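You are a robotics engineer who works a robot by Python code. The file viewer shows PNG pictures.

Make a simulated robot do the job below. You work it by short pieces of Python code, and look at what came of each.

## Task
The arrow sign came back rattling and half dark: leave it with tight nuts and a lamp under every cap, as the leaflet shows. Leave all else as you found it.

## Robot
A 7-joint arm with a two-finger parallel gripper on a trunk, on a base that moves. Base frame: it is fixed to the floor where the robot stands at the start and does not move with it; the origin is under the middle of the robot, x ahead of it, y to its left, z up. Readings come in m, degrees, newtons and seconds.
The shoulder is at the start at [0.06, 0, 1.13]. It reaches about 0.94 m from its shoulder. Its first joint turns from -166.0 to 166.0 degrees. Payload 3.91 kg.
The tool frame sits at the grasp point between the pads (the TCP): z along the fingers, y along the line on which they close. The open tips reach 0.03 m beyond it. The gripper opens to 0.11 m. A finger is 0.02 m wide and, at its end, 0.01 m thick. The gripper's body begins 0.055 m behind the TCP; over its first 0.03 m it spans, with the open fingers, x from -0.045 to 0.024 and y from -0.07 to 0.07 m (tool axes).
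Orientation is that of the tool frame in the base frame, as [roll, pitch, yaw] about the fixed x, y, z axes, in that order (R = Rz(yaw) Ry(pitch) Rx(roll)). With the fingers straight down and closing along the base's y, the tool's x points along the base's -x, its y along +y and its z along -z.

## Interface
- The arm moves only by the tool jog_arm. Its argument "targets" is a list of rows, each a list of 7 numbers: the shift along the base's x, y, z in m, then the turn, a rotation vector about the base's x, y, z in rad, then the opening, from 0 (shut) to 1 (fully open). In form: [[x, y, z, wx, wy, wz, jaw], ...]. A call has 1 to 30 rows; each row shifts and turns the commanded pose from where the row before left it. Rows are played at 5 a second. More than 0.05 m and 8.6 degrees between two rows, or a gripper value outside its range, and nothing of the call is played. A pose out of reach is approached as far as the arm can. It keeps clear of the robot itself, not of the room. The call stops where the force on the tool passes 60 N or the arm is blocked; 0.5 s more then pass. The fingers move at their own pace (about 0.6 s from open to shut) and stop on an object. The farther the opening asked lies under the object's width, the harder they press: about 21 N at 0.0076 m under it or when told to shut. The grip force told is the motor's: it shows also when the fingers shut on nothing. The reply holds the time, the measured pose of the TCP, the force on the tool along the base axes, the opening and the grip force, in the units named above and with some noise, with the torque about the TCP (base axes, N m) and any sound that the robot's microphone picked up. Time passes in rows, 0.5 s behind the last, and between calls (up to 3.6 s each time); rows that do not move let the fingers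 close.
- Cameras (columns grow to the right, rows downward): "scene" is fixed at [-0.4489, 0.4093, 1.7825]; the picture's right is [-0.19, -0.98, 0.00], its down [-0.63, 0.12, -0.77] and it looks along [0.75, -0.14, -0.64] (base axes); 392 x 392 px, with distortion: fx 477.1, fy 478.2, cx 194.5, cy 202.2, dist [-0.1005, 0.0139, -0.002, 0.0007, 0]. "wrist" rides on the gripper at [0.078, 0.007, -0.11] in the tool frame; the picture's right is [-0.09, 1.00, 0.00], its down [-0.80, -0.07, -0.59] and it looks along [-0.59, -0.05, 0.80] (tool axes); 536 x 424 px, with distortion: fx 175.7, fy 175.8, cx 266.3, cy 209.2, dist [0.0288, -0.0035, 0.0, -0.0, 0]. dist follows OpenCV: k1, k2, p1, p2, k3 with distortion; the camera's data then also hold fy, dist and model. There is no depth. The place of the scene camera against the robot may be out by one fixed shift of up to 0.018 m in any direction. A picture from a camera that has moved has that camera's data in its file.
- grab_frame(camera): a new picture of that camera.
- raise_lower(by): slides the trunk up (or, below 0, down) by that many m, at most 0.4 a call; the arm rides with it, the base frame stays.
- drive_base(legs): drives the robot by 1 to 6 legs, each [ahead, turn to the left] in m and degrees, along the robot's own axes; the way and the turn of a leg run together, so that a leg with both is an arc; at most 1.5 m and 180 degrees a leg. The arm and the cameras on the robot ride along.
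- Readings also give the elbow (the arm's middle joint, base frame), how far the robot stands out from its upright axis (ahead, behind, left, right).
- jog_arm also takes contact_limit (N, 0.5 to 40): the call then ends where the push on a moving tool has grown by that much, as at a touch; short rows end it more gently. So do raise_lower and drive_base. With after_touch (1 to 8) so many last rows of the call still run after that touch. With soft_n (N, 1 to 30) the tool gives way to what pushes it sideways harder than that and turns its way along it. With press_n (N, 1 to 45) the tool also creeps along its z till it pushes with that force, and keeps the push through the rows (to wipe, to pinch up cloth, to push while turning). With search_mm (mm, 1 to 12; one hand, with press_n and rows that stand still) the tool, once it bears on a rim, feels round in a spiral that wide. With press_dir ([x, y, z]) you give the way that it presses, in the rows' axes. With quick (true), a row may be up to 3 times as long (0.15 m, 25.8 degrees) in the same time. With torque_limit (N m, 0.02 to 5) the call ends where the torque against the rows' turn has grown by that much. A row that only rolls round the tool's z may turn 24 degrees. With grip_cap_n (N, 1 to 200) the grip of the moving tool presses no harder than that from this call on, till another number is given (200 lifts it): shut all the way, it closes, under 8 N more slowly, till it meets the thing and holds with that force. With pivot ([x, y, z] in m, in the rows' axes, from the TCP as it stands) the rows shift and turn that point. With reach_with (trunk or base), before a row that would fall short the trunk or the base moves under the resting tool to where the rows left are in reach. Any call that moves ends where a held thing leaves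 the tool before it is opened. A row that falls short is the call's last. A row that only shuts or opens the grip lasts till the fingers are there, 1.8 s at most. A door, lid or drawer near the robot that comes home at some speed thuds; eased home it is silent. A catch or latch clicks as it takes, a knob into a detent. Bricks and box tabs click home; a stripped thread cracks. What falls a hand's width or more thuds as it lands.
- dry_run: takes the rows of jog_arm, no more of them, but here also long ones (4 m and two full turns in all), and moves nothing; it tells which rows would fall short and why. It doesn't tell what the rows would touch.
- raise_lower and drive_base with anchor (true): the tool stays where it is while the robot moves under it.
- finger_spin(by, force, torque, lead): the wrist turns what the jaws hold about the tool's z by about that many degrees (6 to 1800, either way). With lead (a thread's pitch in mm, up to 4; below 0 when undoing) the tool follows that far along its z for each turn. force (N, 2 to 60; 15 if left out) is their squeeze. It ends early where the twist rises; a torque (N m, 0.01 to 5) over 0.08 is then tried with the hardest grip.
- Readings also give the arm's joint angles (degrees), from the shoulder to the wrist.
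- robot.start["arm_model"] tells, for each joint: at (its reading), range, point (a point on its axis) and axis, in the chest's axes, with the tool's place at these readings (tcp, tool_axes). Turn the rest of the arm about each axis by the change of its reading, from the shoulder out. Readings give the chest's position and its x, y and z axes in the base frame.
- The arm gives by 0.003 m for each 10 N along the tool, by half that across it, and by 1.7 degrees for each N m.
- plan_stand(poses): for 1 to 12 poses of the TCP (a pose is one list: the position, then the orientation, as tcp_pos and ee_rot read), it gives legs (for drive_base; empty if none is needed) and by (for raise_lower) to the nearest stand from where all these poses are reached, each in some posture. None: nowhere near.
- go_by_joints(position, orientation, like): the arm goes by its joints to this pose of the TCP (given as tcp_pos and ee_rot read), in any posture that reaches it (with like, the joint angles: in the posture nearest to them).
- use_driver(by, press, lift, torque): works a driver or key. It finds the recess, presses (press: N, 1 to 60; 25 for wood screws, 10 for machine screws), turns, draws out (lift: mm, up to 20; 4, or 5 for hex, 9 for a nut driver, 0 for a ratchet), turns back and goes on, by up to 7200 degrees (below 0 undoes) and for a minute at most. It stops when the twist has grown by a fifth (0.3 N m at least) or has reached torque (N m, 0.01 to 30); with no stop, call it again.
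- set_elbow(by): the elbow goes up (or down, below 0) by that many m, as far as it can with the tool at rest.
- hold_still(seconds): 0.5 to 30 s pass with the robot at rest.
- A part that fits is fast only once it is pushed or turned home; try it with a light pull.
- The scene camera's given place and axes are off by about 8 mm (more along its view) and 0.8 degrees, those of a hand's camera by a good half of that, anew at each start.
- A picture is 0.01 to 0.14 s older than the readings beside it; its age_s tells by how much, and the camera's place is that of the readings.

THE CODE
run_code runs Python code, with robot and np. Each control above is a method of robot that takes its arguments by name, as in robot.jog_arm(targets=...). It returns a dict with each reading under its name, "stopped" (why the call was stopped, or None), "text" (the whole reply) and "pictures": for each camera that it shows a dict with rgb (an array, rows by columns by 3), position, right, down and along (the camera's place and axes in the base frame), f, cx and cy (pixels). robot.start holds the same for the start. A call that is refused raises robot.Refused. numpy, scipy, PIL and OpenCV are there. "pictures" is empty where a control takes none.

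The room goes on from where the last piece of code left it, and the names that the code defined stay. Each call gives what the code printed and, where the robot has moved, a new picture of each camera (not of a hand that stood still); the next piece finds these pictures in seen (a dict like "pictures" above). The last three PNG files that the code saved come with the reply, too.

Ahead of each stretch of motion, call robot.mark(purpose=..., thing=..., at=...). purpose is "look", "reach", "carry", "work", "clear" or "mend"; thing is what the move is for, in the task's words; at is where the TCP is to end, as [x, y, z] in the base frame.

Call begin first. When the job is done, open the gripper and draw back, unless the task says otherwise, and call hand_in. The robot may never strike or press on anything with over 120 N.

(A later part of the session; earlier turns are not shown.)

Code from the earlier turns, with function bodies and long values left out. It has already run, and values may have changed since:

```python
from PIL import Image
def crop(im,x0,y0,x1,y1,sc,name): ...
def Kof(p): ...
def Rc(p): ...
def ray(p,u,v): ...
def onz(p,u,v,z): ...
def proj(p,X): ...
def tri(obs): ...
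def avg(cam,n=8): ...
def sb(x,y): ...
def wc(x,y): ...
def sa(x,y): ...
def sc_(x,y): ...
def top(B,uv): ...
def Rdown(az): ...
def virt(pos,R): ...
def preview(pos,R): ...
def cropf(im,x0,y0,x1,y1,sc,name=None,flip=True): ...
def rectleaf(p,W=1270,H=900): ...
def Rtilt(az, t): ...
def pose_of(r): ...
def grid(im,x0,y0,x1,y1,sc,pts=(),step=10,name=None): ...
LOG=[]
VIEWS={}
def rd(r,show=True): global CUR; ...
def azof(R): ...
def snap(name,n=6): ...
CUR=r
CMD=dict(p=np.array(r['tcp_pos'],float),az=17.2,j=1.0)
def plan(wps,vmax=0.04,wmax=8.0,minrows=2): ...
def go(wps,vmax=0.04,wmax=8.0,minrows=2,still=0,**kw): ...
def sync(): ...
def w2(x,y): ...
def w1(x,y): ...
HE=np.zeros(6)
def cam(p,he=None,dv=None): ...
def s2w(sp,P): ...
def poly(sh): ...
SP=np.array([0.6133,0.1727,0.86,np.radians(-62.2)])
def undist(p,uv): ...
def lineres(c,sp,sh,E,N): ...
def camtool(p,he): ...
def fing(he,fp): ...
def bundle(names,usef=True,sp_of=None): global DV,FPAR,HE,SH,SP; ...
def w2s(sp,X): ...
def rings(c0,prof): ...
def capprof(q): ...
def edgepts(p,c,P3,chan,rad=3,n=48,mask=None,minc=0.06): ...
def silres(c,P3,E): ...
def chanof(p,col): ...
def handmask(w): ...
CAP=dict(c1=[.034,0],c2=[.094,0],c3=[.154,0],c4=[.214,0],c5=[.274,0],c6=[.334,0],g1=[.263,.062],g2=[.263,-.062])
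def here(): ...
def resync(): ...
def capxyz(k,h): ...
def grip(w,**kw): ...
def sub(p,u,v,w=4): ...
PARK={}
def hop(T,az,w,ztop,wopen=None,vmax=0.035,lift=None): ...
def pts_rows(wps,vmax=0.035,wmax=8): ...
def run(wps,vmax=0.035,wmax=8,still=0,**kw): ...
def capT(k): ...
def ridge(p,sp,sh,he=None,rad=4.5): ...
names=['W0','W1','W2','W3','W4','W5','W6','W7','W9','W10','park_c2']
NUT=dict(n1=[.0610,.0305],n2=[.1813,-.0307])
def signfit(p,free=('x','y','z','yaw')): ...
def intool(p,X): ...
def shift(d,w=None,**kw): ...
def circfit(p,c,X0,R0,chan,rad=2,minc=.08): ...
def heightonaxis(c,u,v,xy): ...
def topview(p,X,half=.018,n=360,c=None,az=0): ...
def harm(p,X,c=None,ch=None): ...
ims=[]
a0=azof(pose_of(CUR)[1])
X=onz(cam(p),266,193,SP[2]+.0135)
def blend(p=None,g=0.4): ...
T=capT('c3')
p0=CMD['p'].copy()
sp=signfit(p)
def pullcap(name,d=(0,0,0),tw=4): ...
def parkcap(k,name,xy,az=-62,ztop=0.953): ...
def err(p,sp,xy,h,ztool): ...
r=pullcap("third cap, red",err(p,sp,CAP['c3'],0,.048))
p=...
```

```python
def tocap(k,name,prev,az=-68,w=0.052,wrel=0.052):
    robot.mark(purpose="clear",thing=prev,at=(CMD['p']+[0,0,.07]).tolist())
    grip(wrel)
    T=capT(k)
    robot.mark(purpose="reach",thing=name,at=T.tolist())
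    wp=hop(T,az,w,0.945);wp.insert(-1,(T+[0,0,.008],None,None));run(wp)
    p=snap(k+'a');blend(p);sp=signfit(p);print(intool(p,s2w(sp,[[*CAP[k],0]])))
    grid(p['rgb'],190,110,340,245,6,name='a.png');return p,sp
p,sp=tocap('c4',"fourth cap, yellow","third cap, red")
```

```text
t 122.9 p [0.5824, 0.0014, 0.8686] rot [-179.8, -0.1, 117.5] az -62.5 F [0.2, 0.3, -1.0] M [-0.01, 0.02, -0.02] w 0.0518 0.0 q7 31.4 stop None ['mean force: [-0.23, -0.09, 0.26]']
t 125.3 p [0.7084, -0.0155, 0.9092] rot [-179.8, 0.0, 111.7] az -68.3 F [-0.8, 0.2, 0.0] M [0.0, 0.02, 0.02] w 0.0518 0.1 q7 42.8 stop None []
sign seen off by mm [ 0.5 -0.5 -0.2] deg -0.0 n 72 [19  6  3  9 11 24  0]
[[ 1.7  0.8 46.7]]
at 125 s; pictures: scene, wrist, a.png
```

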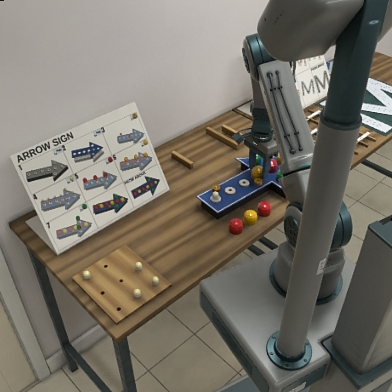

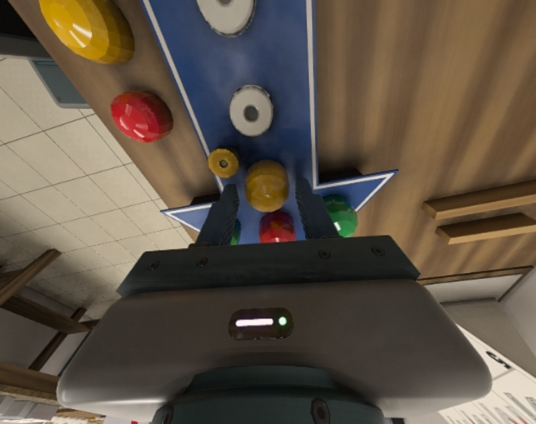

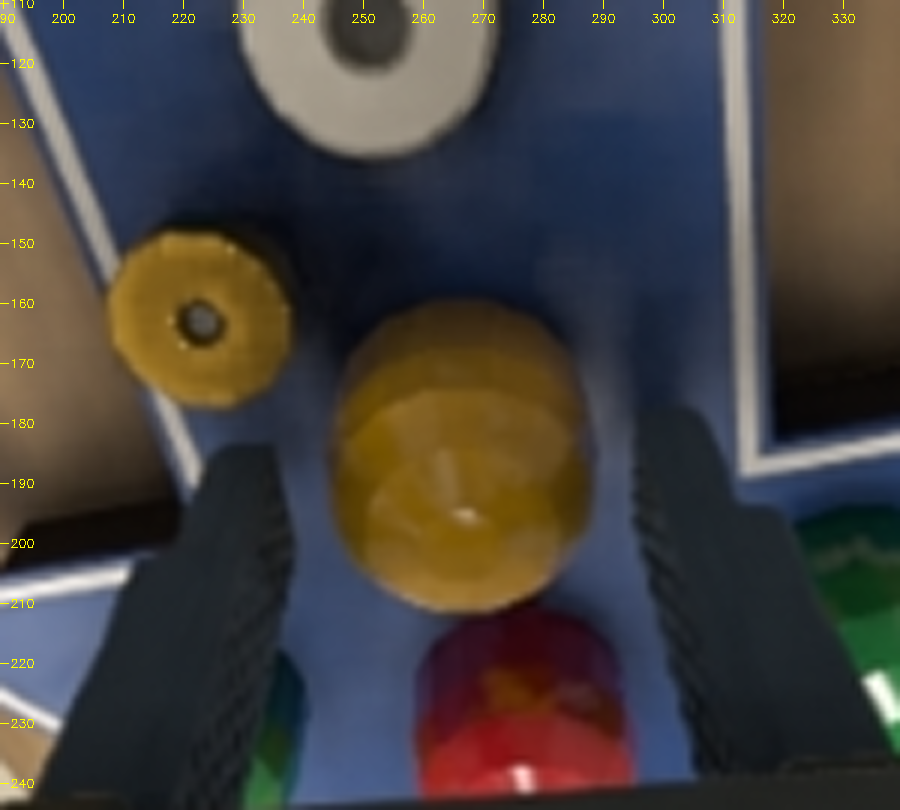

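```python
r=pullcap("fourth cap, yellow",err(p,sp,CAP['c4'],0,.048))
if not r['stopped'] and 'pop' in r['text']:
    p=parkcap('c4',"fourth cap, yellow",(.193,-.107))
    grid(p['rgb'],320,60,536,270,5,name='a.png')
```

```text
t 127.3 p [0.7073, -0.0109, 0.9216] rot [-179.9, 0.3, 123.5] az -56.5 F [0.2, -1.3, -0.2] M [-0.02, -0.03, -0.03] w 0.0406 21.3 q7 34.6 stop None ['heard: pop']
t 129.3 p [0.6024, -0.047, 0.872] rot [-179.5, -0.1, 117.7] az -62.3 F [-0.4, -0.7, 0.0] M [0.0, -0.01, 0.02] w 0.0406 21.2 q7 27.1 stop None []
t 130.5 p [0.6045, -0.0454, 0.8672] rot [-179.6, -0.1, 117.7] az -62.3 F [0.2, -0.1, 0.4] M [0.02, 0.03, 0.0] w 0.0405 21.0 q7 26.9 stop stopped in row 4: the force on the tool changed by as much as was asked; the commanded pose now lies on the row's line, as far along as the tool got ["stopped in row 4: the force on the tool changed by as much as was asked; the commanded pose now lies on the row's line, as far along as the tool got"]
at 131 s; pictures: scene, wrist, a.png
```

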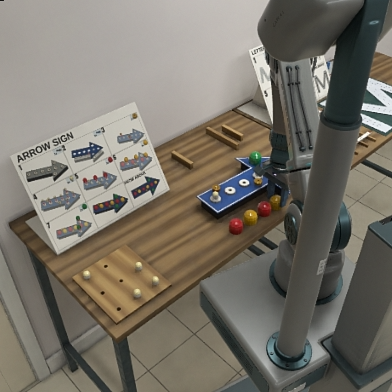

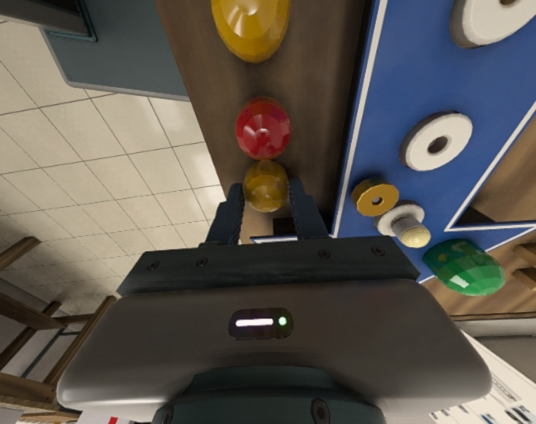

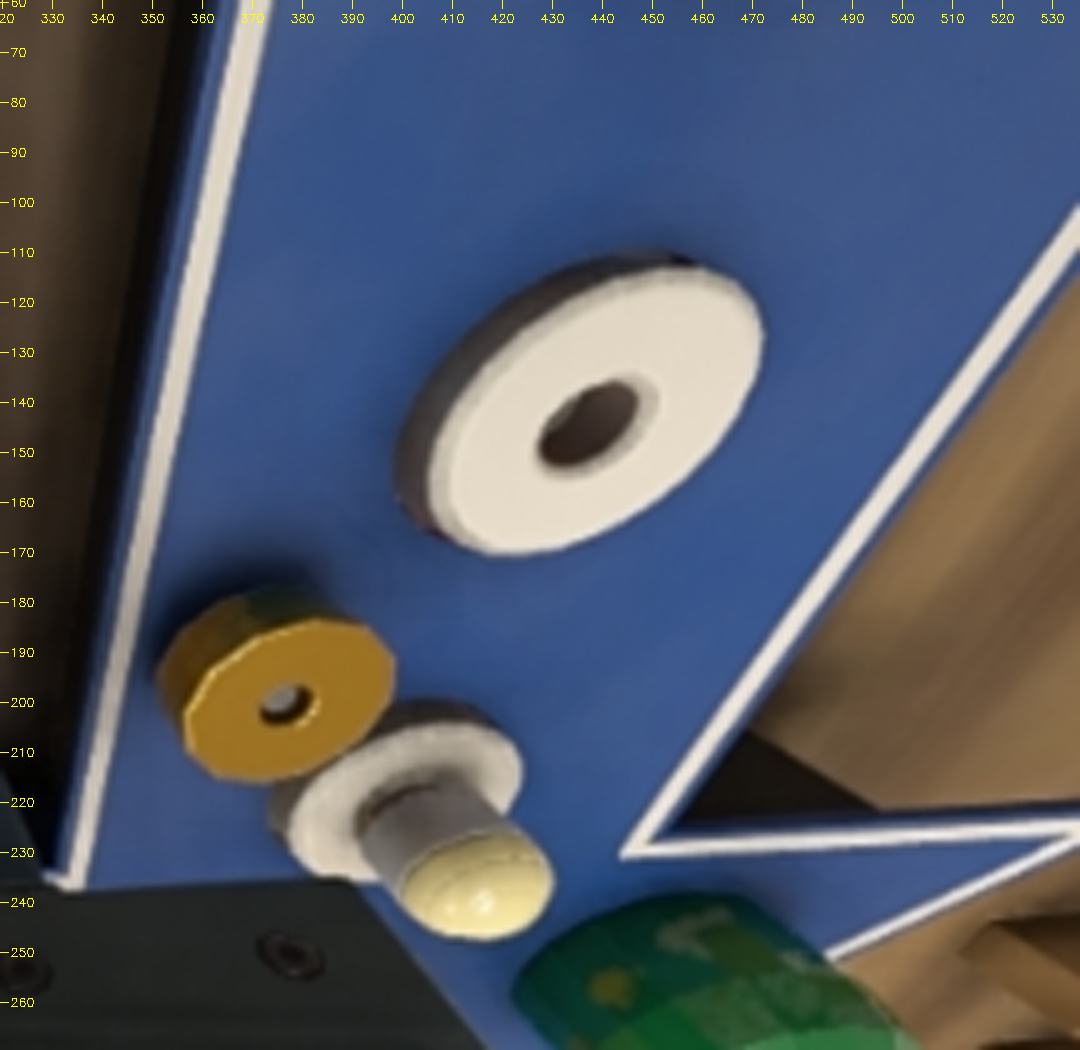

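```python
names+=['n1c','n1d','c3a','park_c3','c4a','park_c4'];D=bundle(names)
C={v:cam(VIEWS[v],HE,DV[v]) for v in DV}
X=tri([(C['c3a'],272.8,222.3),(C['c4a'],222.9,163.0),(C['park_c4'],377.0,200.3),(C['W2'],232.2,198.4)]);print('n2 top',w2s(SP,X[0]),np.round(X[1],4))
for k,ob in dict(c2=[('park_c2',401.2,214.3),('c3a',209,147),('park_c3',438.6,128.5),('n1b',286,220)],c3=[('park_c3',400.3,211),('park_c4',437.6,144.6)]).items():
    Y=tri([(C[v],a,b) for v,a,b in ob]);print(k,w2s(SP,Y[0]).round(4),np.round(Y[1],4))
NUT['n2']=list(w2s(SP,X[0])[0,:2])
robot.mark(purpose="clear",thing="fourth cap, yellow",at=(CMD['p']+[0,0,.07]).tolist())
grip(0.052)
T=s2w(SP,[*NUT['n2'],.0395])[0]
robot.mark(purpose="reach",thing="nut near the arrow head",at=T.tolist())
w=hop(T,-62,0.034,0.935);w[1]=(w[1][0],w[1][1],0.045);w.insert(-1,(T+[0,0,.008],None,None))
run(w)
p=snap('n2a');blend(p);sp=signfit(p);print(intool(p,s2w(sp,[[*NUT['n2'],.016],[*NUT['n2'],0]])))
grid(p['rgb'],190,110,340,245,7,proj(cam(p),rings(s2w(sp,NUT['n2'])[0],[(.0122,.016)])[::2]),name='a.png')
```

```text
HE mm [ 3.59  0.47 -0.66] deg [-0.34 -0.2   0.25] sd [0.26 0.19 0.66] [0.04 0.04 0.08]
SP [0.6101 0.1724 0.8637] -62.32 [0.19 0.22 0.63] SH [0.0465 0.2297 0.2298 0.118  0.3908] [0.0093 0.03   0.0008]
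W0 20 0.046 [0.01 0.06 0.08] [-0.02  0.04 -0.11]
W1 116 0.036 [0.47 0.34 0.12] [ 0.03 -0.06 -0.  ]
W2 119 0.036 [-0.46 -0.83 -0.38] [-0.04 -0.01  0.13]
W3 46 0.06 [0.51 0.15 0.5 ] [ 0.01 -0.03 -0.03]
W4 28 0.033 [-0.33 -0.31  0.09] [-0.01  0.01 -0.02]
W5 32 0.063 [ 0.04  0.08 -0.57] [ 0.   -0.01 -0.03]
W6 36 0.064 [0.71 0.34 0.17] [ 0.01 -0.03  0.02]
W7 33 0.06 [0.08 0.56 0.39] [ 0.03 -0.04  0.04]
W9 53 0.067 [ 1.06 -0.07 -0.02] [ 0.03 -0.01  0.01]
W10 54 0.058 [-0.1   0.16  0.08] [0.02 0.01 0.  ]
park_c2 50 0.05 [-1.   -1.1  -0.95] [-0.05  0.01  0.02]
n1a 63 0.05 [-0.43  0.32 -0.2 ] [0.02 0.   0.03]
n1b 94 0.045 [ 0.24 -0.21  0.1 ] [-0.07 -0.03 -0.06]
n1c 75 0.043 [-0.21  0.27  0.44] [ 0.05 -0.    0.03]
n1d 81 0.047 [ 0.16 -0.02  0.51] [ 0.08 -0.06  0.03]
c3a 116 0.039 [-0.71 -0.2  -0.  ] [ 0.01 -0.04 -0.08]
park_c3 67 0.028 [ 0.13 -0.15 -0.13] [-0.04  0.   -0.03]
c4a 75 0.043 [-0.33  0.48  0.04] [0.04 0.01 0.02]
park_c4 58 0.034 [ 0.21 -0.32 -0.49] [-0.03  0.07 -0.07]
n2 top [[ 0.18098876 -0.03098548  0.01628269]] [0.0001 0.0001 0.0003 0.0004]
c2 [[ 0.0914 -0.0001  0.0062]] [0.0002 0.0002 0.0003 0.0003]
c3 [[ 1.51e-01 -1.00e-04  6.20e-03]] [0. 0.]
t 131.1 p [0.6046, -0.0454, 0.8671] rot [-179.6, -0.2, 117.9] az -62.1 F [-1.3, 1.5, -0.1] M [-0.03, 0.01, 0.01] w 0.052 0.0 q7 26.9 stop None ['mean force: [-0.07, 0.38, -0.15]']
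t 133.2 p [0.6667, -0.0041, 0.9011] rot [-179.9, -0.1, 117.9] az -62.1 F [0.4, -0.4, 0.1] M [-0.02, 0.01, 0.01] w 0.0338 0.0 q7 37.0 stop None []
sign seen off by mm [ 0.5 -0.4  0.9] deg 0.09 n 79 [30  0  0  5 14 30  0]
[[ 1.1 -0.6 22.6]
 [ 1.1 -0.5 38.6]]
at 133 s; pictures: scene, wrist, a.png
```

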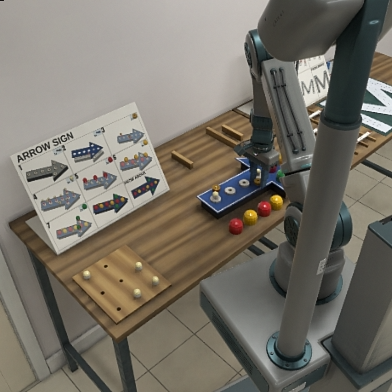

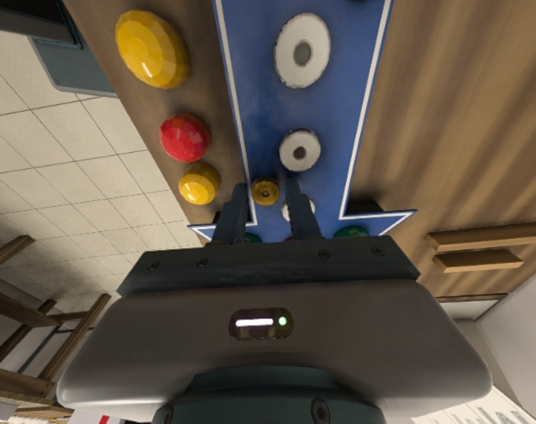

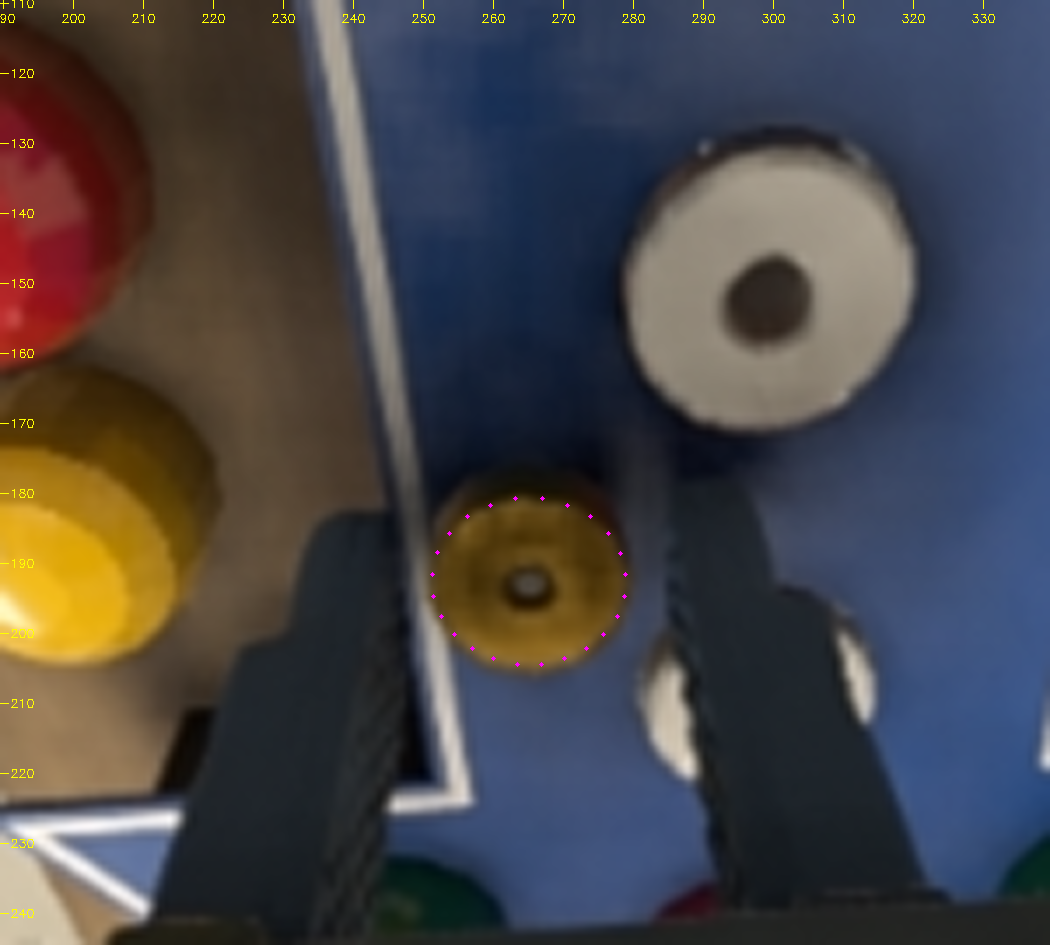

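```python
d=p['R']@np.array([.0008,-.0004,-.0014])
robot.mark(purpose="work",thing="nut near the arrow head",at=(CMD['p']+d).tolist())
shift(d)
r=rd(robot.finger_spin(by=1800,force=15,torque=0.3,lead=1.0))
resync();CMD['j']=r['grip_width']/.11
p=snap('n2b',16);sp=signfit(p);print(intool(p,s2w(sp,[[*NUT['n2'],.0135],[*NUT['n2'],0]])))
grid(p['rgb'],190,110,340,245,7,proj(cam(p),rings(s2w(sp,NUT['n2'])[0],[(.0122,.0135)])[::2]),name='a.png')
print(harm(p,s2w(sp,[*NUT['n2'],.0135])[0]))
```

```text
t 133.7 p [0.6658, -0.0018, 0.9031] rot [-179.9, -0.1, 117.9] az -62.1 F [-0.7, -0.4, -0.4] M [0.01, 0.05, -0.02] w 0.0338 0.1 q7 37.0 stop None []
t 210.8 p [0.6688, 0.0007, 0.9009] rot [-180.0, -0.2, 147.5] az -32.5 F [0.3, 0.1, 0.3] M [0.02, -0.04, -0.03] w 0.0234 12.7 q7 17.0 stop it has come off its thread and is still held ['heard: pop', 'fingers rolled: 1050.0', 'strokes: 8', 'stopped: it has come off its thread and is still held']
sign seen off by mm [0.3 3.2 0.8] deg 0.36 n 72 [23 10 11  0  0 28  0]
[[ 2.1  0.3 24. ]
 [ 2.1  0.3 37.5]]
(np.float64(0.01248333540845378), {10: (np.float64(0.206), np.float64(1.6)), 12: (np.float64(0.09), np.float64(-9.9)), 14: (np.float64(0.041), np.float64(-6.2)), 16: (np.float64(0.083), np.float64(-0.6)), 18: (np.float64(0.092), np.float64(2.1))})
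at 211 s; pictures: scene, wrist, a.png
```

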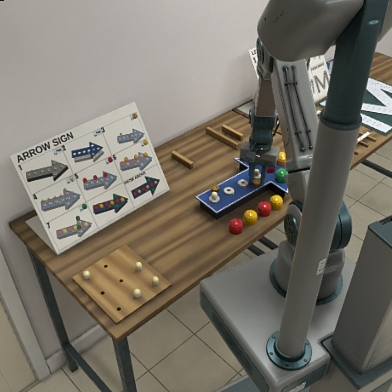

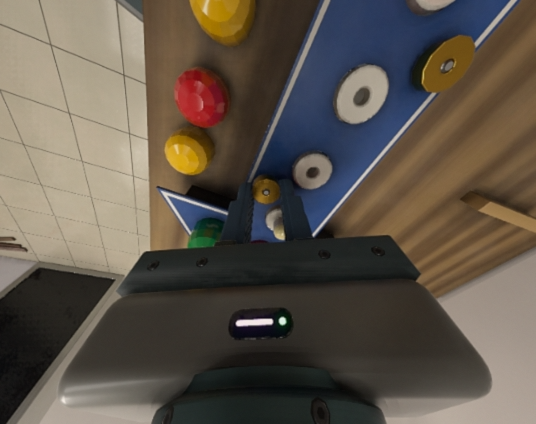

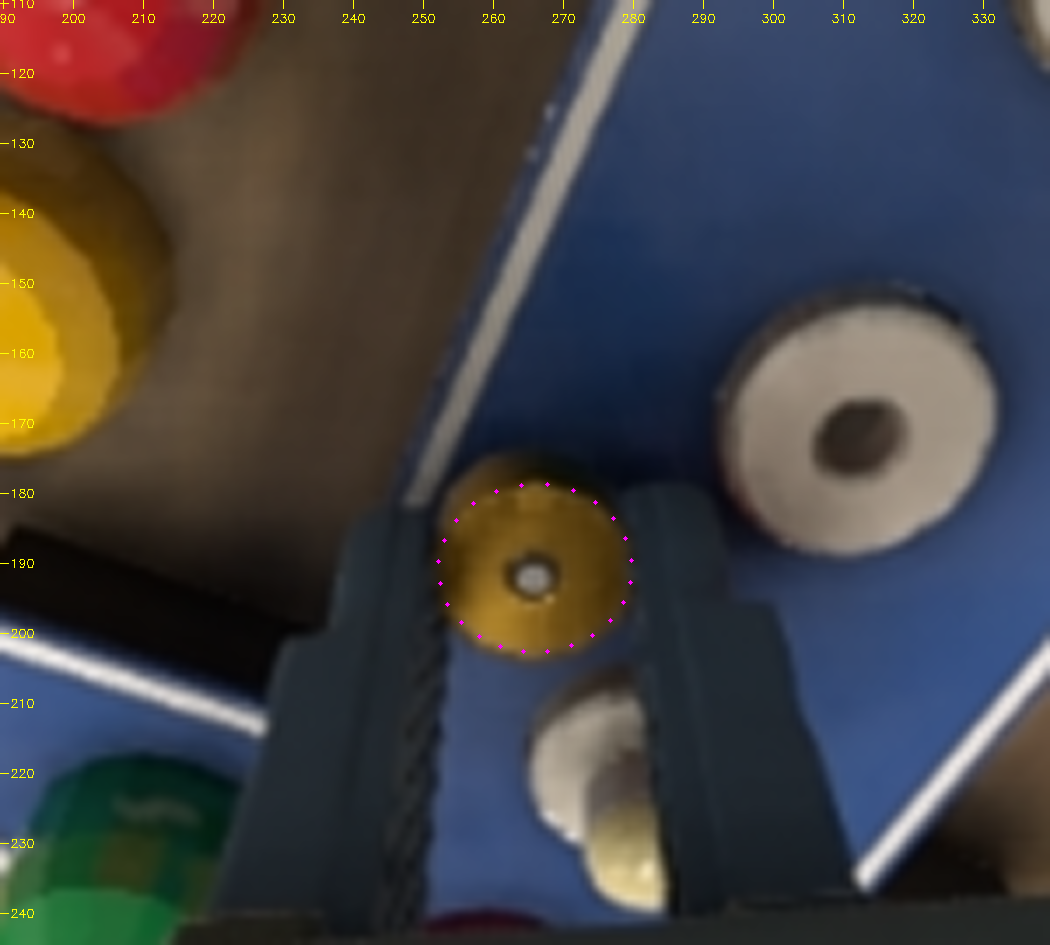

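```python
print(CUR['text'])
S=avg('scene',8)
grid(S['rgb'],190,140,300,235,10,name='a.png')
LAMP=[(.0085,.009),(.0089,.021),(.0085,.024),(.006,.028),(.002,.030)]
c=cam(p)
g=(255*(p['rgbf']/255)**.7).astype(np.uint8)
a=grid(g,180,190,300,255,10,np.vstack([proj(c,rings(s2w(sp,CAP['c4'])[0],[(.0168,.006),(.0089,.021)])[::2]),proj(c,rings(s2w(sp,CAP['g2'])[0],[(.02,0),(.02,.026)])[::2])]),name='b.png')
q=VIEWS['park_c4'];grid(q['rgb'],370,195,440,255,12,proj(cam(q,HE,DV['park_c4']),rings(s2w(SP,CAP['c4'])[0],[(.0168,.006),(.0089,.021)])[::2]),name='c.png')
```

```text
clock: 210.8
tcp_pos: [0.6688, 0.0007, 0.9009]
ee_rot: [-180.0, -0.2, 147.5]
force: [0.3, 0.1, 0.3]
moment: [0.02, -0.04, -0.03]
grip_width: 0.0234
grip_force: 12.7
joint angles: [14.1, 40.8, -9.4, 111.1, 12.8, 29.3, 17.0]
elbow: [0.4726, 0.0469, 1.3923]
trunk travel left (down, up): [-0.575, 0.035]
robot x, y, heading: [0.1387, 0.0193, 17.2]
stands out: [0.562, 0.25, 0.258, 0.258]
chest position: [0.1378, 0.0194, 1.1309]
chest axes: [[0.9561, 0.2929, 0.0], [-0.2929, 0.9561, 0.0], [0.0, 0.0, 1.0]]
heard: pop
fingers rolled: 1050.0
strokes: 8
stopped: it has come off its thread and is still held
at 211 s; pictures: a.png, b.png, c.png
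```

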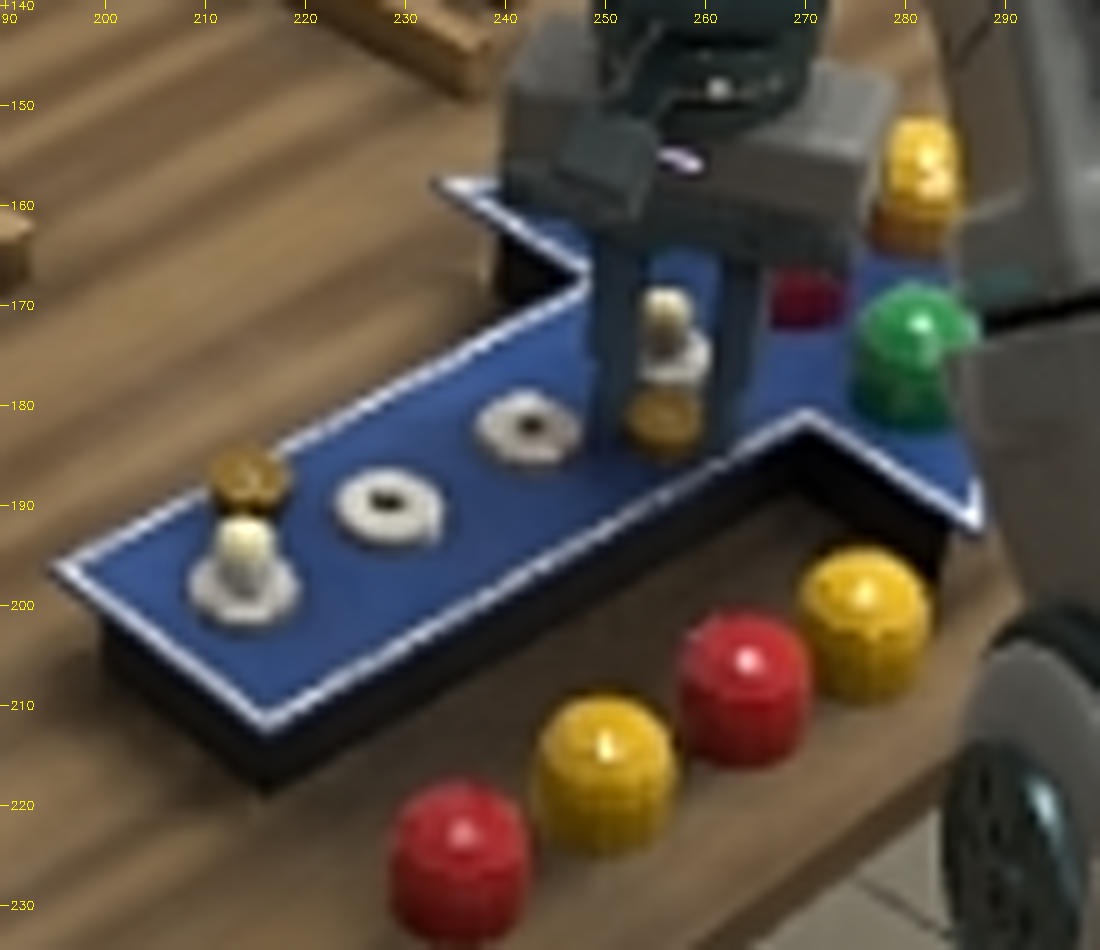

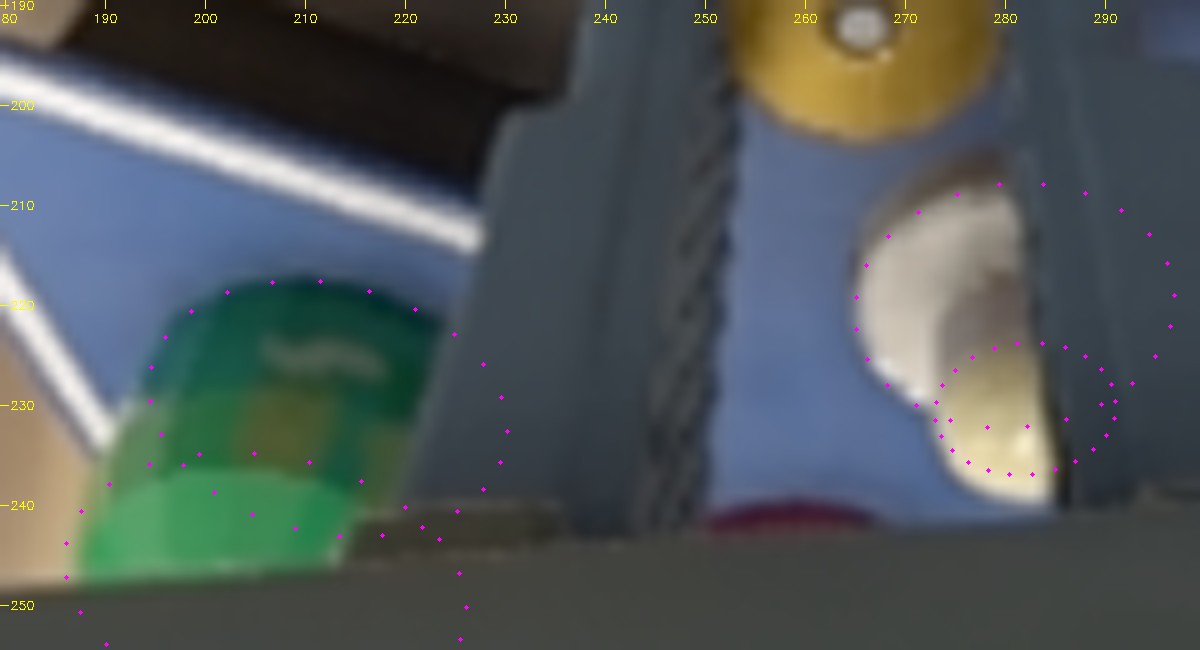

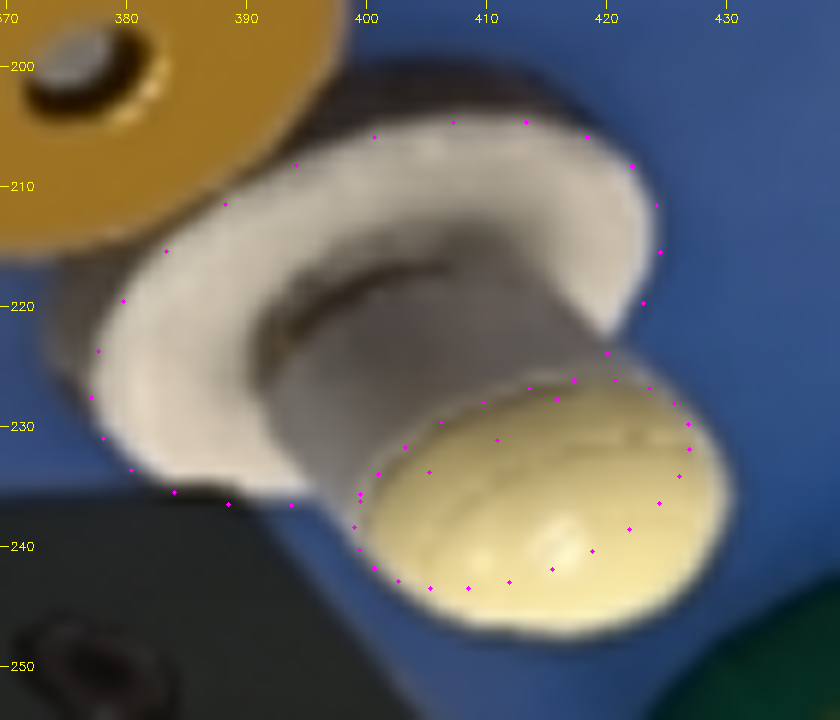

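```python
SP0=SP.copy();SP=sp.copy();SP[2]=SP0[2]
piv=p['R']@np.array([.0018,.0002,.024])
robot.mark(purpose="work",thing="nut near the arrow head",at=CMD['p'].tolist())
grip(0.0)
a0=azof(pose_of(CUR)[1])
r=rd(robot.jog_arm(targets=[[0,0,0,0,0,0,0.0]]*3+[[0,0,0,0,0,np.radians(-1.5),0.0]]*14,torque_limit=0.33,press_n=8,pivot=piv.tolist()))
print('turned',azof(pose_of(r)[1])-a0)
resync()
p=snap('n2c',16);sp=signfit(p);print(intool(p,s2w(sp,[[*NUT['n2'],.0135],[*NUT['n2'],0]])))
grid(p['rgb'],190,110,340,245,7,proj(cam(p),rings(s2w(sp,NUT['n2'])[0],[(.0122,.0135)])[::2]),name='a.png')
```

```text
t 211.3 p [0.6688, 0.0007, 0.9009] rot [-180.0, -0.2, 147.5] az -32.5 F [-0.4, 0.1, 0.1] M [0.0, 0.0, 0.03] w 0.0233 20.4 q7 17.0 stop None ['mean force: [0.02, -0.58, 0.16]']
t 215.0 p [0.6677, 0.0005, 0.8989] rot [-180.0, -0.2, 126.9] az -53.1 F [-1.2, -0.7, 7.6] M [0.03, 0.11, 0.0] w 0.0233 20.7 q7 31.9 stop None []
turned -20.59999999999998
sign seen off by mm [-1.1 -0.1  0.2] deg -0.01 n 75 [21  4  4  0 14 32  0]
[[ 2.   0.1 24. ]
 [ 2.   0.1 37.5]]
at 215 s; pictures: scene, wrist, a.png
```

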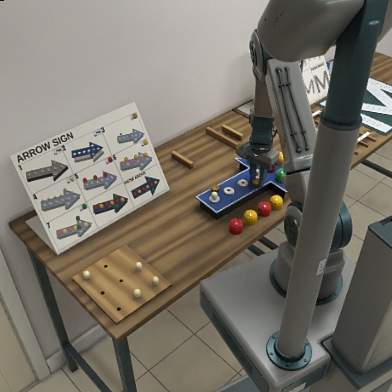

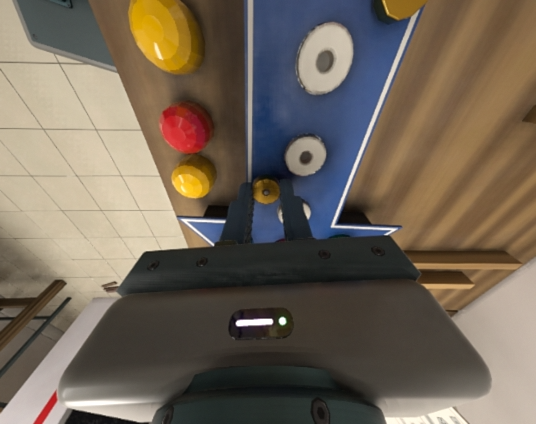

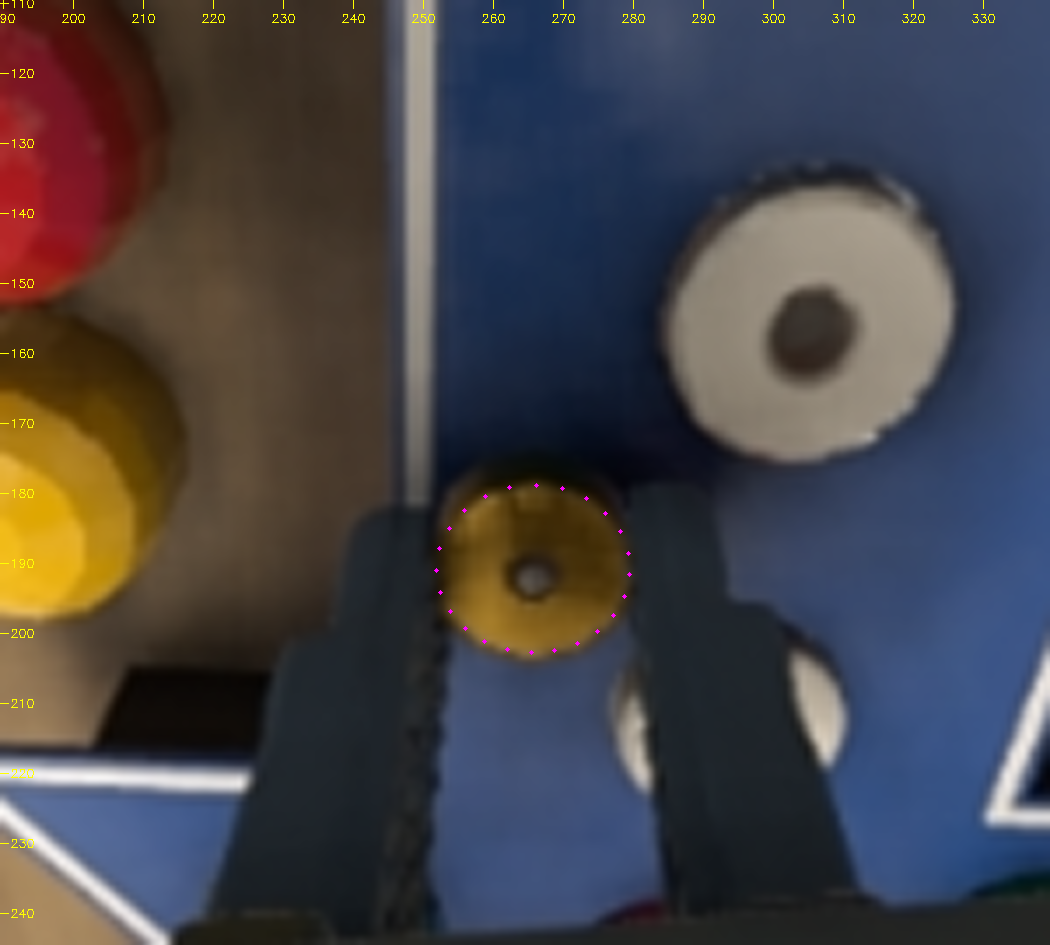

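```python
piv=p['R']@np.array([.0018,.0001,.024])
a0=azof(pose_of(CUR)[1])
r=rd(robot.jog_arm(targets=[[0,0,0,0,0,np.radians(-4.5),0.0]]*30,torque_limit=0.32,press_n=8,pivot=piv.tolist()))
print('turned',(azof(pose_of(r)[1])-a0+180)%360-180)
CMD['az']=a0-100;resync()
p=snap('n2d',16);sp=signfit(p);print(intool(p,s2w(sp,[[*NUT['n2'],.0135],[*NUT['n2'],0]])))
grid(p['rgb'],190,110,340,245,7,proj(cam(p),rings(s2w(sp,NUT['n2'])[0],[(.0122,.0135)])[::2]),name='a.png')
```

```text
t 223.3 p [0.6644, 0.0018, 0.8957] rot [-179.9, -0.4, -8.0] az 172.0 F [1.2, -0.4, 2.9] M [-0.03, -0.02, -0.01] w 0.0242 21.0 q7 138.8 stop None []
turned -134.90000000000003
sign seen off by mm [-1.2  0.4 -0.9] deg -0.06 n 94 [ 7 14 20  0  4 45  4]
[[ 0.5 -0.1 19.5]
 [ 0.5 -0.1 33. ]]
at 223 s; pictures: scene, wrist, a.png
```

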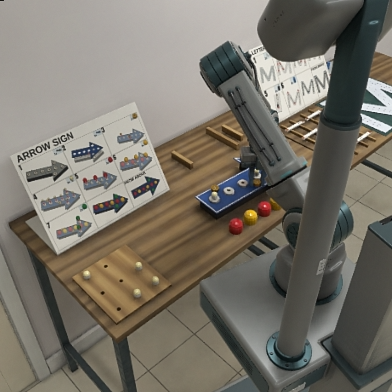

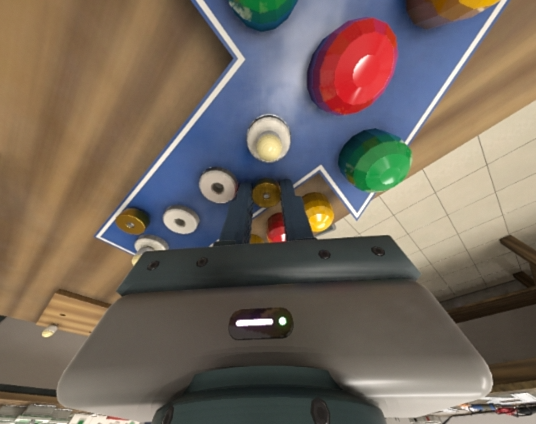

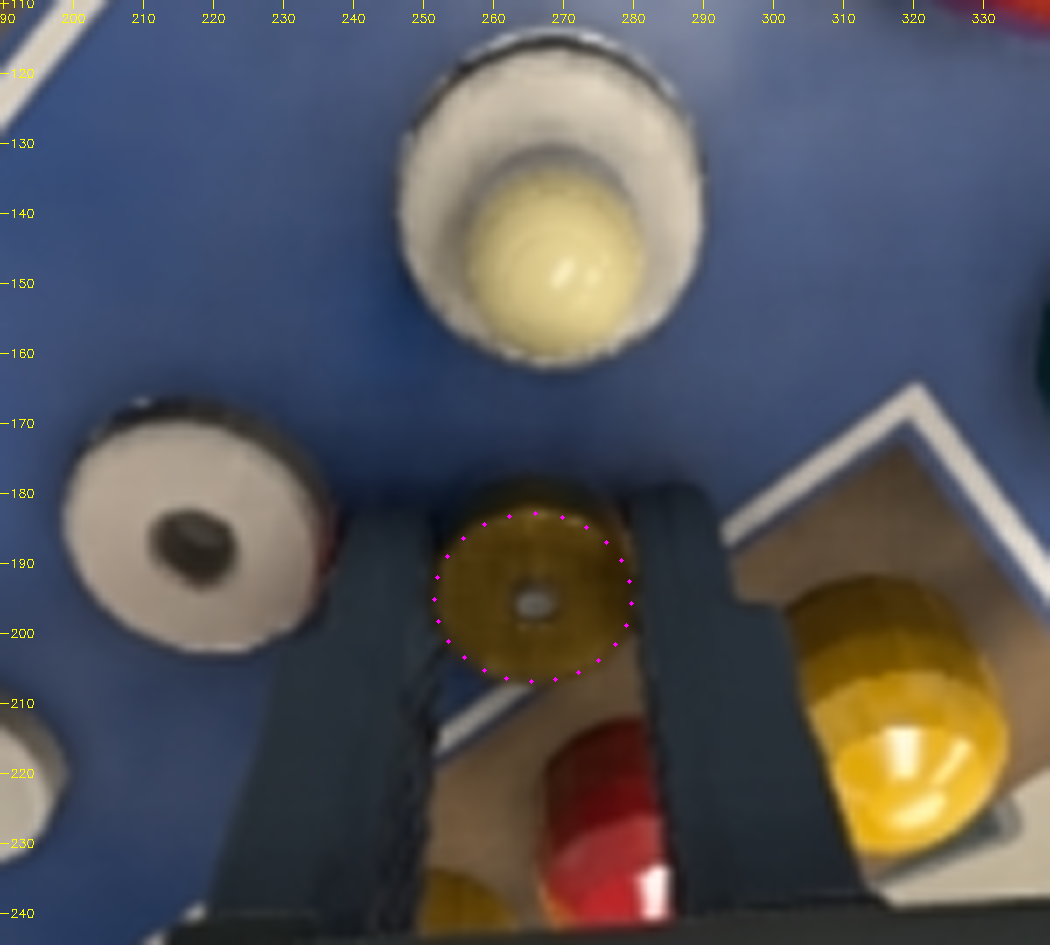

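```python
ims=[]
for k in('n2b','n2c','n2d'):
    q=VIEWS[k];spk=signfit(q);X=s2w(spk,[*NUT['n2'],.0135])[0];print(k,round(azof(q['R']),1),harm(q,X))
    t=topview(q,X);ims.append((255*(t/t.max())**.6).astype(np.uint8))
Image.fromarray(np.hstack(ims)).save('a.png')
g=(255*np.clip(p['rgbf']/140,0,1)**.7).astype(np.uint8);grid(g,240,170,295,215,16,name='b.png')
for l in LOG[-4:]: print(l['text'])
```

```text
sign seen off by mm [-0.   0.   0.8] deg 0.0 n 72 [23 10 11  0  0 28  0]
n2b -32.5 (np.float64(0.012482468959244564), {10: (np.float64(0.206), np.float64(1.6)), 12: (np.float64(0.089), np.float64(-9.9)), 14: (np.float64(0.041), np.float64(-6.2)), 16: (np.float64(0.083), np.float64(-0.6)), 18: (np.float64(0.092), np.float64(2.1))})
sign seen off by mm [-1.1 -0.1  0.2] deg -0.01 n 75 [21  4  4  0 14 32  0]
n2c -53.0 (np.float64(0.012250502739700941), {10: (np.float64(0.001), np.float64(1.9)), 12: (np.float64(0.178), np.float64(-2.2)), 14: (np.float64(0.065), np.float64(-4.6)), 16: (np.float64(0.028), np.float64(-9.5)), 18: (np.float64(0.016), np.float64(1.2))})
sign seen off by mm [-1.2  0.4 -0.9] deg -0.06 n 94 [ 7 14 20  0  4 45  4]
n2d 171.9 (np.float64(0.01265823381080672), {10: (np.float64(0.274), np.float64(13.3)), 12: (np.float64(0.223), np.float64(-13.2)), 14: (np.float64(0.129), np.float64(-1.4)), 16: (np.float64(0.203), np.float64(3.6)), 18: (np.float64(0.135), np.float64(0.3))})
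clock: 210.8
tcp_pos: [0.6688, 0.0007, 0.9009]
ee_rot: [-180.0, -0.2, 147.5]
force: [0.3, 0.1, 0.3]
moment: [0.02, -0.04, -0.03]
grip_width: 0.0234
grip_force: 12.7
joint angles: [14.1, 40.8, -9.4, 111.1, 12.8, 29.3, 17.0]
elbow: [0.4726, 0.0469, 1.3923]
trunk travel left (down, up): [-0.575, 0.035]
robot x, y, heading: [0.1387, 0.0193, 17.2]
stands out: [0.562, 0.25, 0.258, 0.258]
chest position: [0.1378, 0.0194, 1.1309]
chest axes: [[0.9561, 0.2929, 0.0], [-0.2929, 0.9561, 0.0], [0.0, 0.0, 1.0]]
heard: pop
fingers rolled: 1050.0
strokes: 8
stopped: it has come off its thread and is still held
clock: 211.3
tcp_pos: [0.6688, 0.0007, 0.9009]
ee_rot: [-180.0, -0.2, 147.5]
force: [-0.4, 0.1, 0.1]
mean force: [0.02, -0.58, 0.16]
moment: [0.0, 0.0, 0.03]
grip_width: 0.0233
grip_force: 20.4
joint angles: [14.1, 40.8, -9.4, 111.1, 12.8, 29.3, 17.0]
elbow: [0.4726, 0.0469, 1.3923]
joints allow a turn about the tool's z of: [200.0, -250.0]
trunk travel left (down, up): [-0.575, 0.035]
robot x, y, heading: [0.1387, 0.0193, 17.2]
stands out: [0.562, 0.25, 0.258, 0.258]
chest position: [0.1378, 0.0194, 1.1309]
chest axes: [[0.9561, 0.2929, 0.0], [-0.2929, 0.9561, 0.0], [0.0, 0.0, 1.0]]
clock: 215.0
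tcp_pos: [0.6677, 0.0005, 0.8989]
ee_rot: [-180.0, -0.2, 126.9]
force: [-1.2, -0.7, 7.6]
moment: [0.03, 0.11, 0.0]
grip_width: 0.0233
grip_force: 20.7
joint angles: [10.3, 41.4, -14.3, 111.1, 19.5, 29.9, 31.9]
elbow: [0.4744, 0.0611, 1.3906]
joints allow a turn about the tool's z of: [180.0, -270.0]
trunk travel left (down, up): [-0.575, 0.035]
robot x, y, heading: [0.1387, 0.0193, 17.2]
stands out: [0.562, 0.25, 0.258, 0.258]
chest position: [0.1365, 0.0206, 1.1291]
chest axes: [[0.9561, 0.293, 0.0005], [-0.293, 0.9561, -0.0002], [-0.0005, 0.0001, 1.0]]
clock: 223.3
tcp_pos: [0.6644, 0.0018, 0.8957]
ee_rot: [-179.9, -0.4, -8.0]
force: [1.2, -0.4, 2.9]
moment: [-0.03, -0.02, -0.01]
grip_width: 0.0242
grip_force: 21.0
joint angles: [-12.1, 50.5, -43.7, 112.0, 55.1, 40.7, 138.8]
elbow: [0.4834, 0.1696, 1.3507]
joints allow a turn about the tool's z of: [40.0, -360.0]
trunk travel left (down, up): [-0.575, 0.035]
robot x, y, heading: [0.1388, 0.0193, 17.2]
stands out: [0.592, 0.25, 0.258, 0.258]
chest position: [0.137, 0.0207, 1.1291]
chest axes: [[0.9562, 0.2929, 0.0], [-0.2929, 0.9562, -0.0002], [-0.0001, 0.0002, 1.0]]
at 223 s; pictures: a.png, b.png
```

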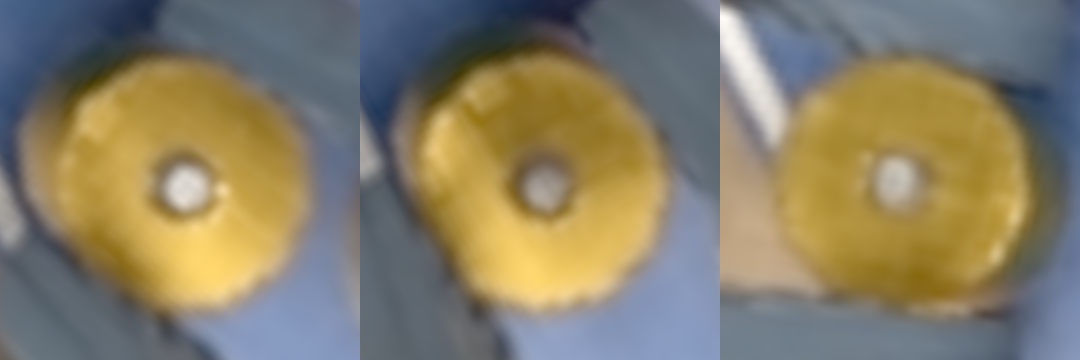

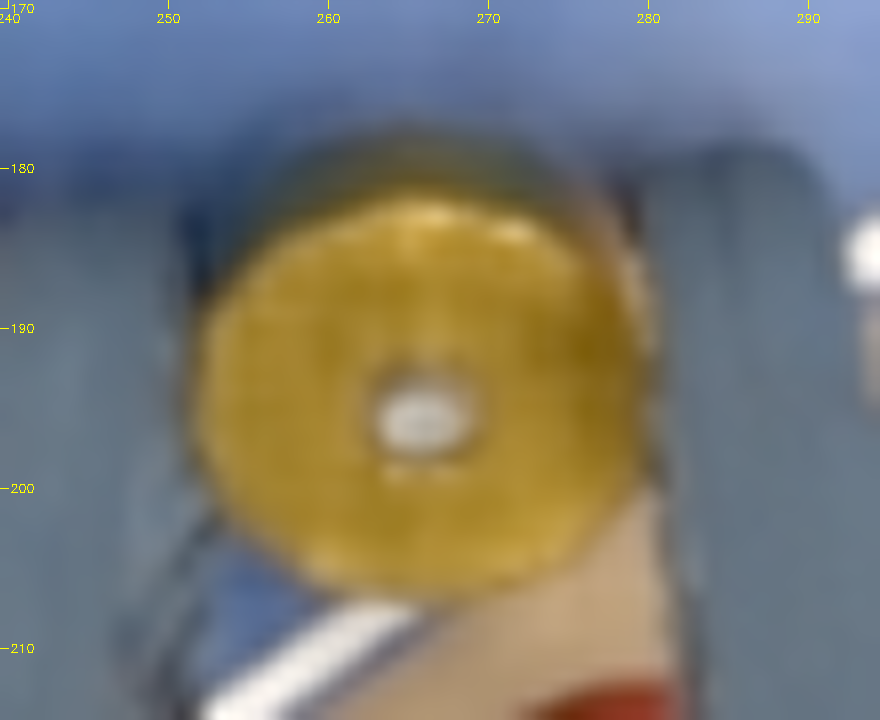

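```python
robot.mark(purpose="mend",thing="nut near the arrow head",at=(CMD['p']+[0,0,.0045]).tolist())
j=0.029/.11
rd(robot.jog_arm(targets=[[0,0,0,0,0,0,j]]*2+[[0,0,0.0028,0,0,np.radians(7.5),j]]*2+[[0,0,0,0,0,0,j]]))
resync();p=snap('n2e',16);sp=signfit(p);print(intool(p,s2w(sp,[[*NUT['n2'],.0135],[*NUT['n2'],0]])))
print(harm(p,s2w(sp,[*NUT['n2'],.0135])[0]))
g=(255*np.clip(p['rgbf']/160,0,1)**.7).astype(np.uint8);grid(g,240,170,295,215,16,name='b.png')
```

```text
t 225.0 p [0.6655, 0.0013, 0.898] rot [-179.9, -0.3, 6.5] az -173.5 F [0.7, -0.4, -0.6] M [-0.01, 0.02, -0.02] w 0.0294 0.2 q7 126.7 stop None []
sign seen off by mm [-1.6  1.1  1. ] deg 0.01 n 107 [14 14 20  0  3 45 11]
[[ 0.9  0.6 23. ]
 [ 0.8  0.6 36.5]]
(np.float64(0.012791614493794116), {10: (np.float64(0.21), np.float64(14.3)), 12: (np.float64(0.07), np.float64(-11.8)), 14: (np.float64(0.184), np.float64(1.1)), 16: (np.float64(0.143), np.float64(-1.8)), 18: (np.float64(0.189), np.float64(-6.9))})
at 225 s; pictures: scene, wrist, b.png
```

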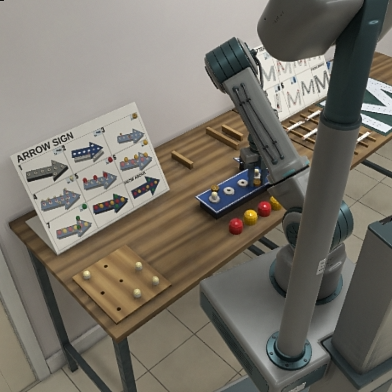

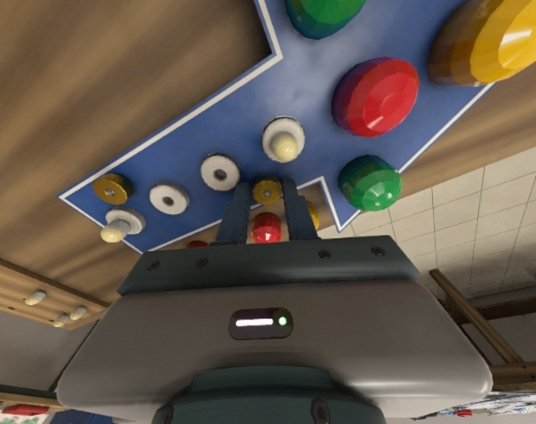

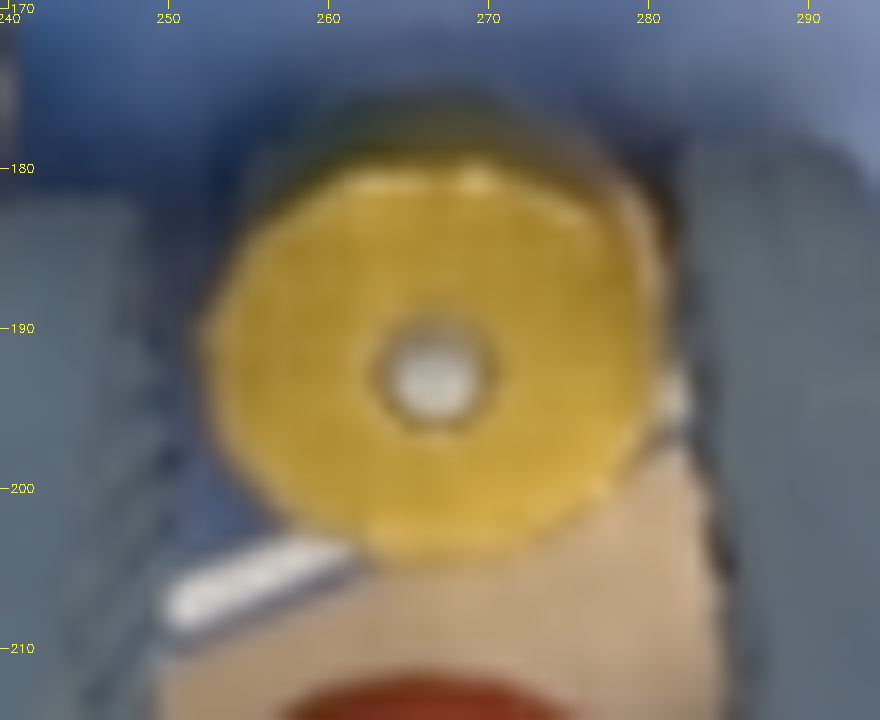

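```python
d=p['R']@np.array([.0006,.0006,-.0005])
robot.mark(purpose="work",thing="nut near the arrow head",at=(CMD['p']+d).tolist())
rd(robot.jog_arm(targets=[[*map(float,d),0,0,0,0],[0,0,0,0,0,0,0],[0,0,0,0,0,0,0]]))
a0=azof(pose_of(CUR)[1])
r=rd(robot.jog_arm(targets=[[0,0,0,0,0,np.radians(-1.0),0.0]]*7,torque_limit=0.36))
print('turned',(azof(pose_of(r)[1])-a0+180)%360-180)
resync();p=snap('n2f',16);sp=signfit(p);print(intool(p,s2w(sp,[[*NUT['n2'],.0135],[*NUT['n2'],0]])))
print(harm(p,s2w(sp,[*NUT['n2'],.0135])[0]))
g=(255*np.clip(p['rgbf']/160,0,1)**.7).astype(np.uint8);grid(g,240,170,295,215,16,name='b.png')
```

```text
t 226.4 p [0.6648, 0.0025, 0.8996] rot [-180.0, -0.3, 6.4] az -173.6 F [-0.3, -0.9, -0.5] M [0.0, 0.02, -0.03] w 0.025 21.6 q7 126.7 stop None ['mean force: [-0.27, -0.33, 0.24]']
t 228.1 p [0.6673, 0.002, 0.8996] rot [179.9, 0.0, -0.4] az 179.6 F [-1.0, -3.4, 0.5] M [-0.03, 0.04, 0.08] w 0.0248 20.7 q7 133.0 stop None []
turned -6.7999999999999545
sign seen off by mm [-2.2  0.5 -0. ] deg 0.01 n 97 [ 5 14 21  0  4 45  8]
[[ 0.1 -0.1 23.3]
 [ 0.1 -0.1 36.8]]
(np.float64(0.012779322447613158), {10: (np.float64(0.388), np.float64(17.9)), 12: (np.float64(0.021), np.float64(3.2)), 14: (np.float64(0.313), np.float64(2.3)), 16: (np.float64(0.124), np.float64(-2.4)), 18: (np.float64(0.181), np.float64(-6.4))})
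at 228 s; pictures: scene, wrist, b.png
```

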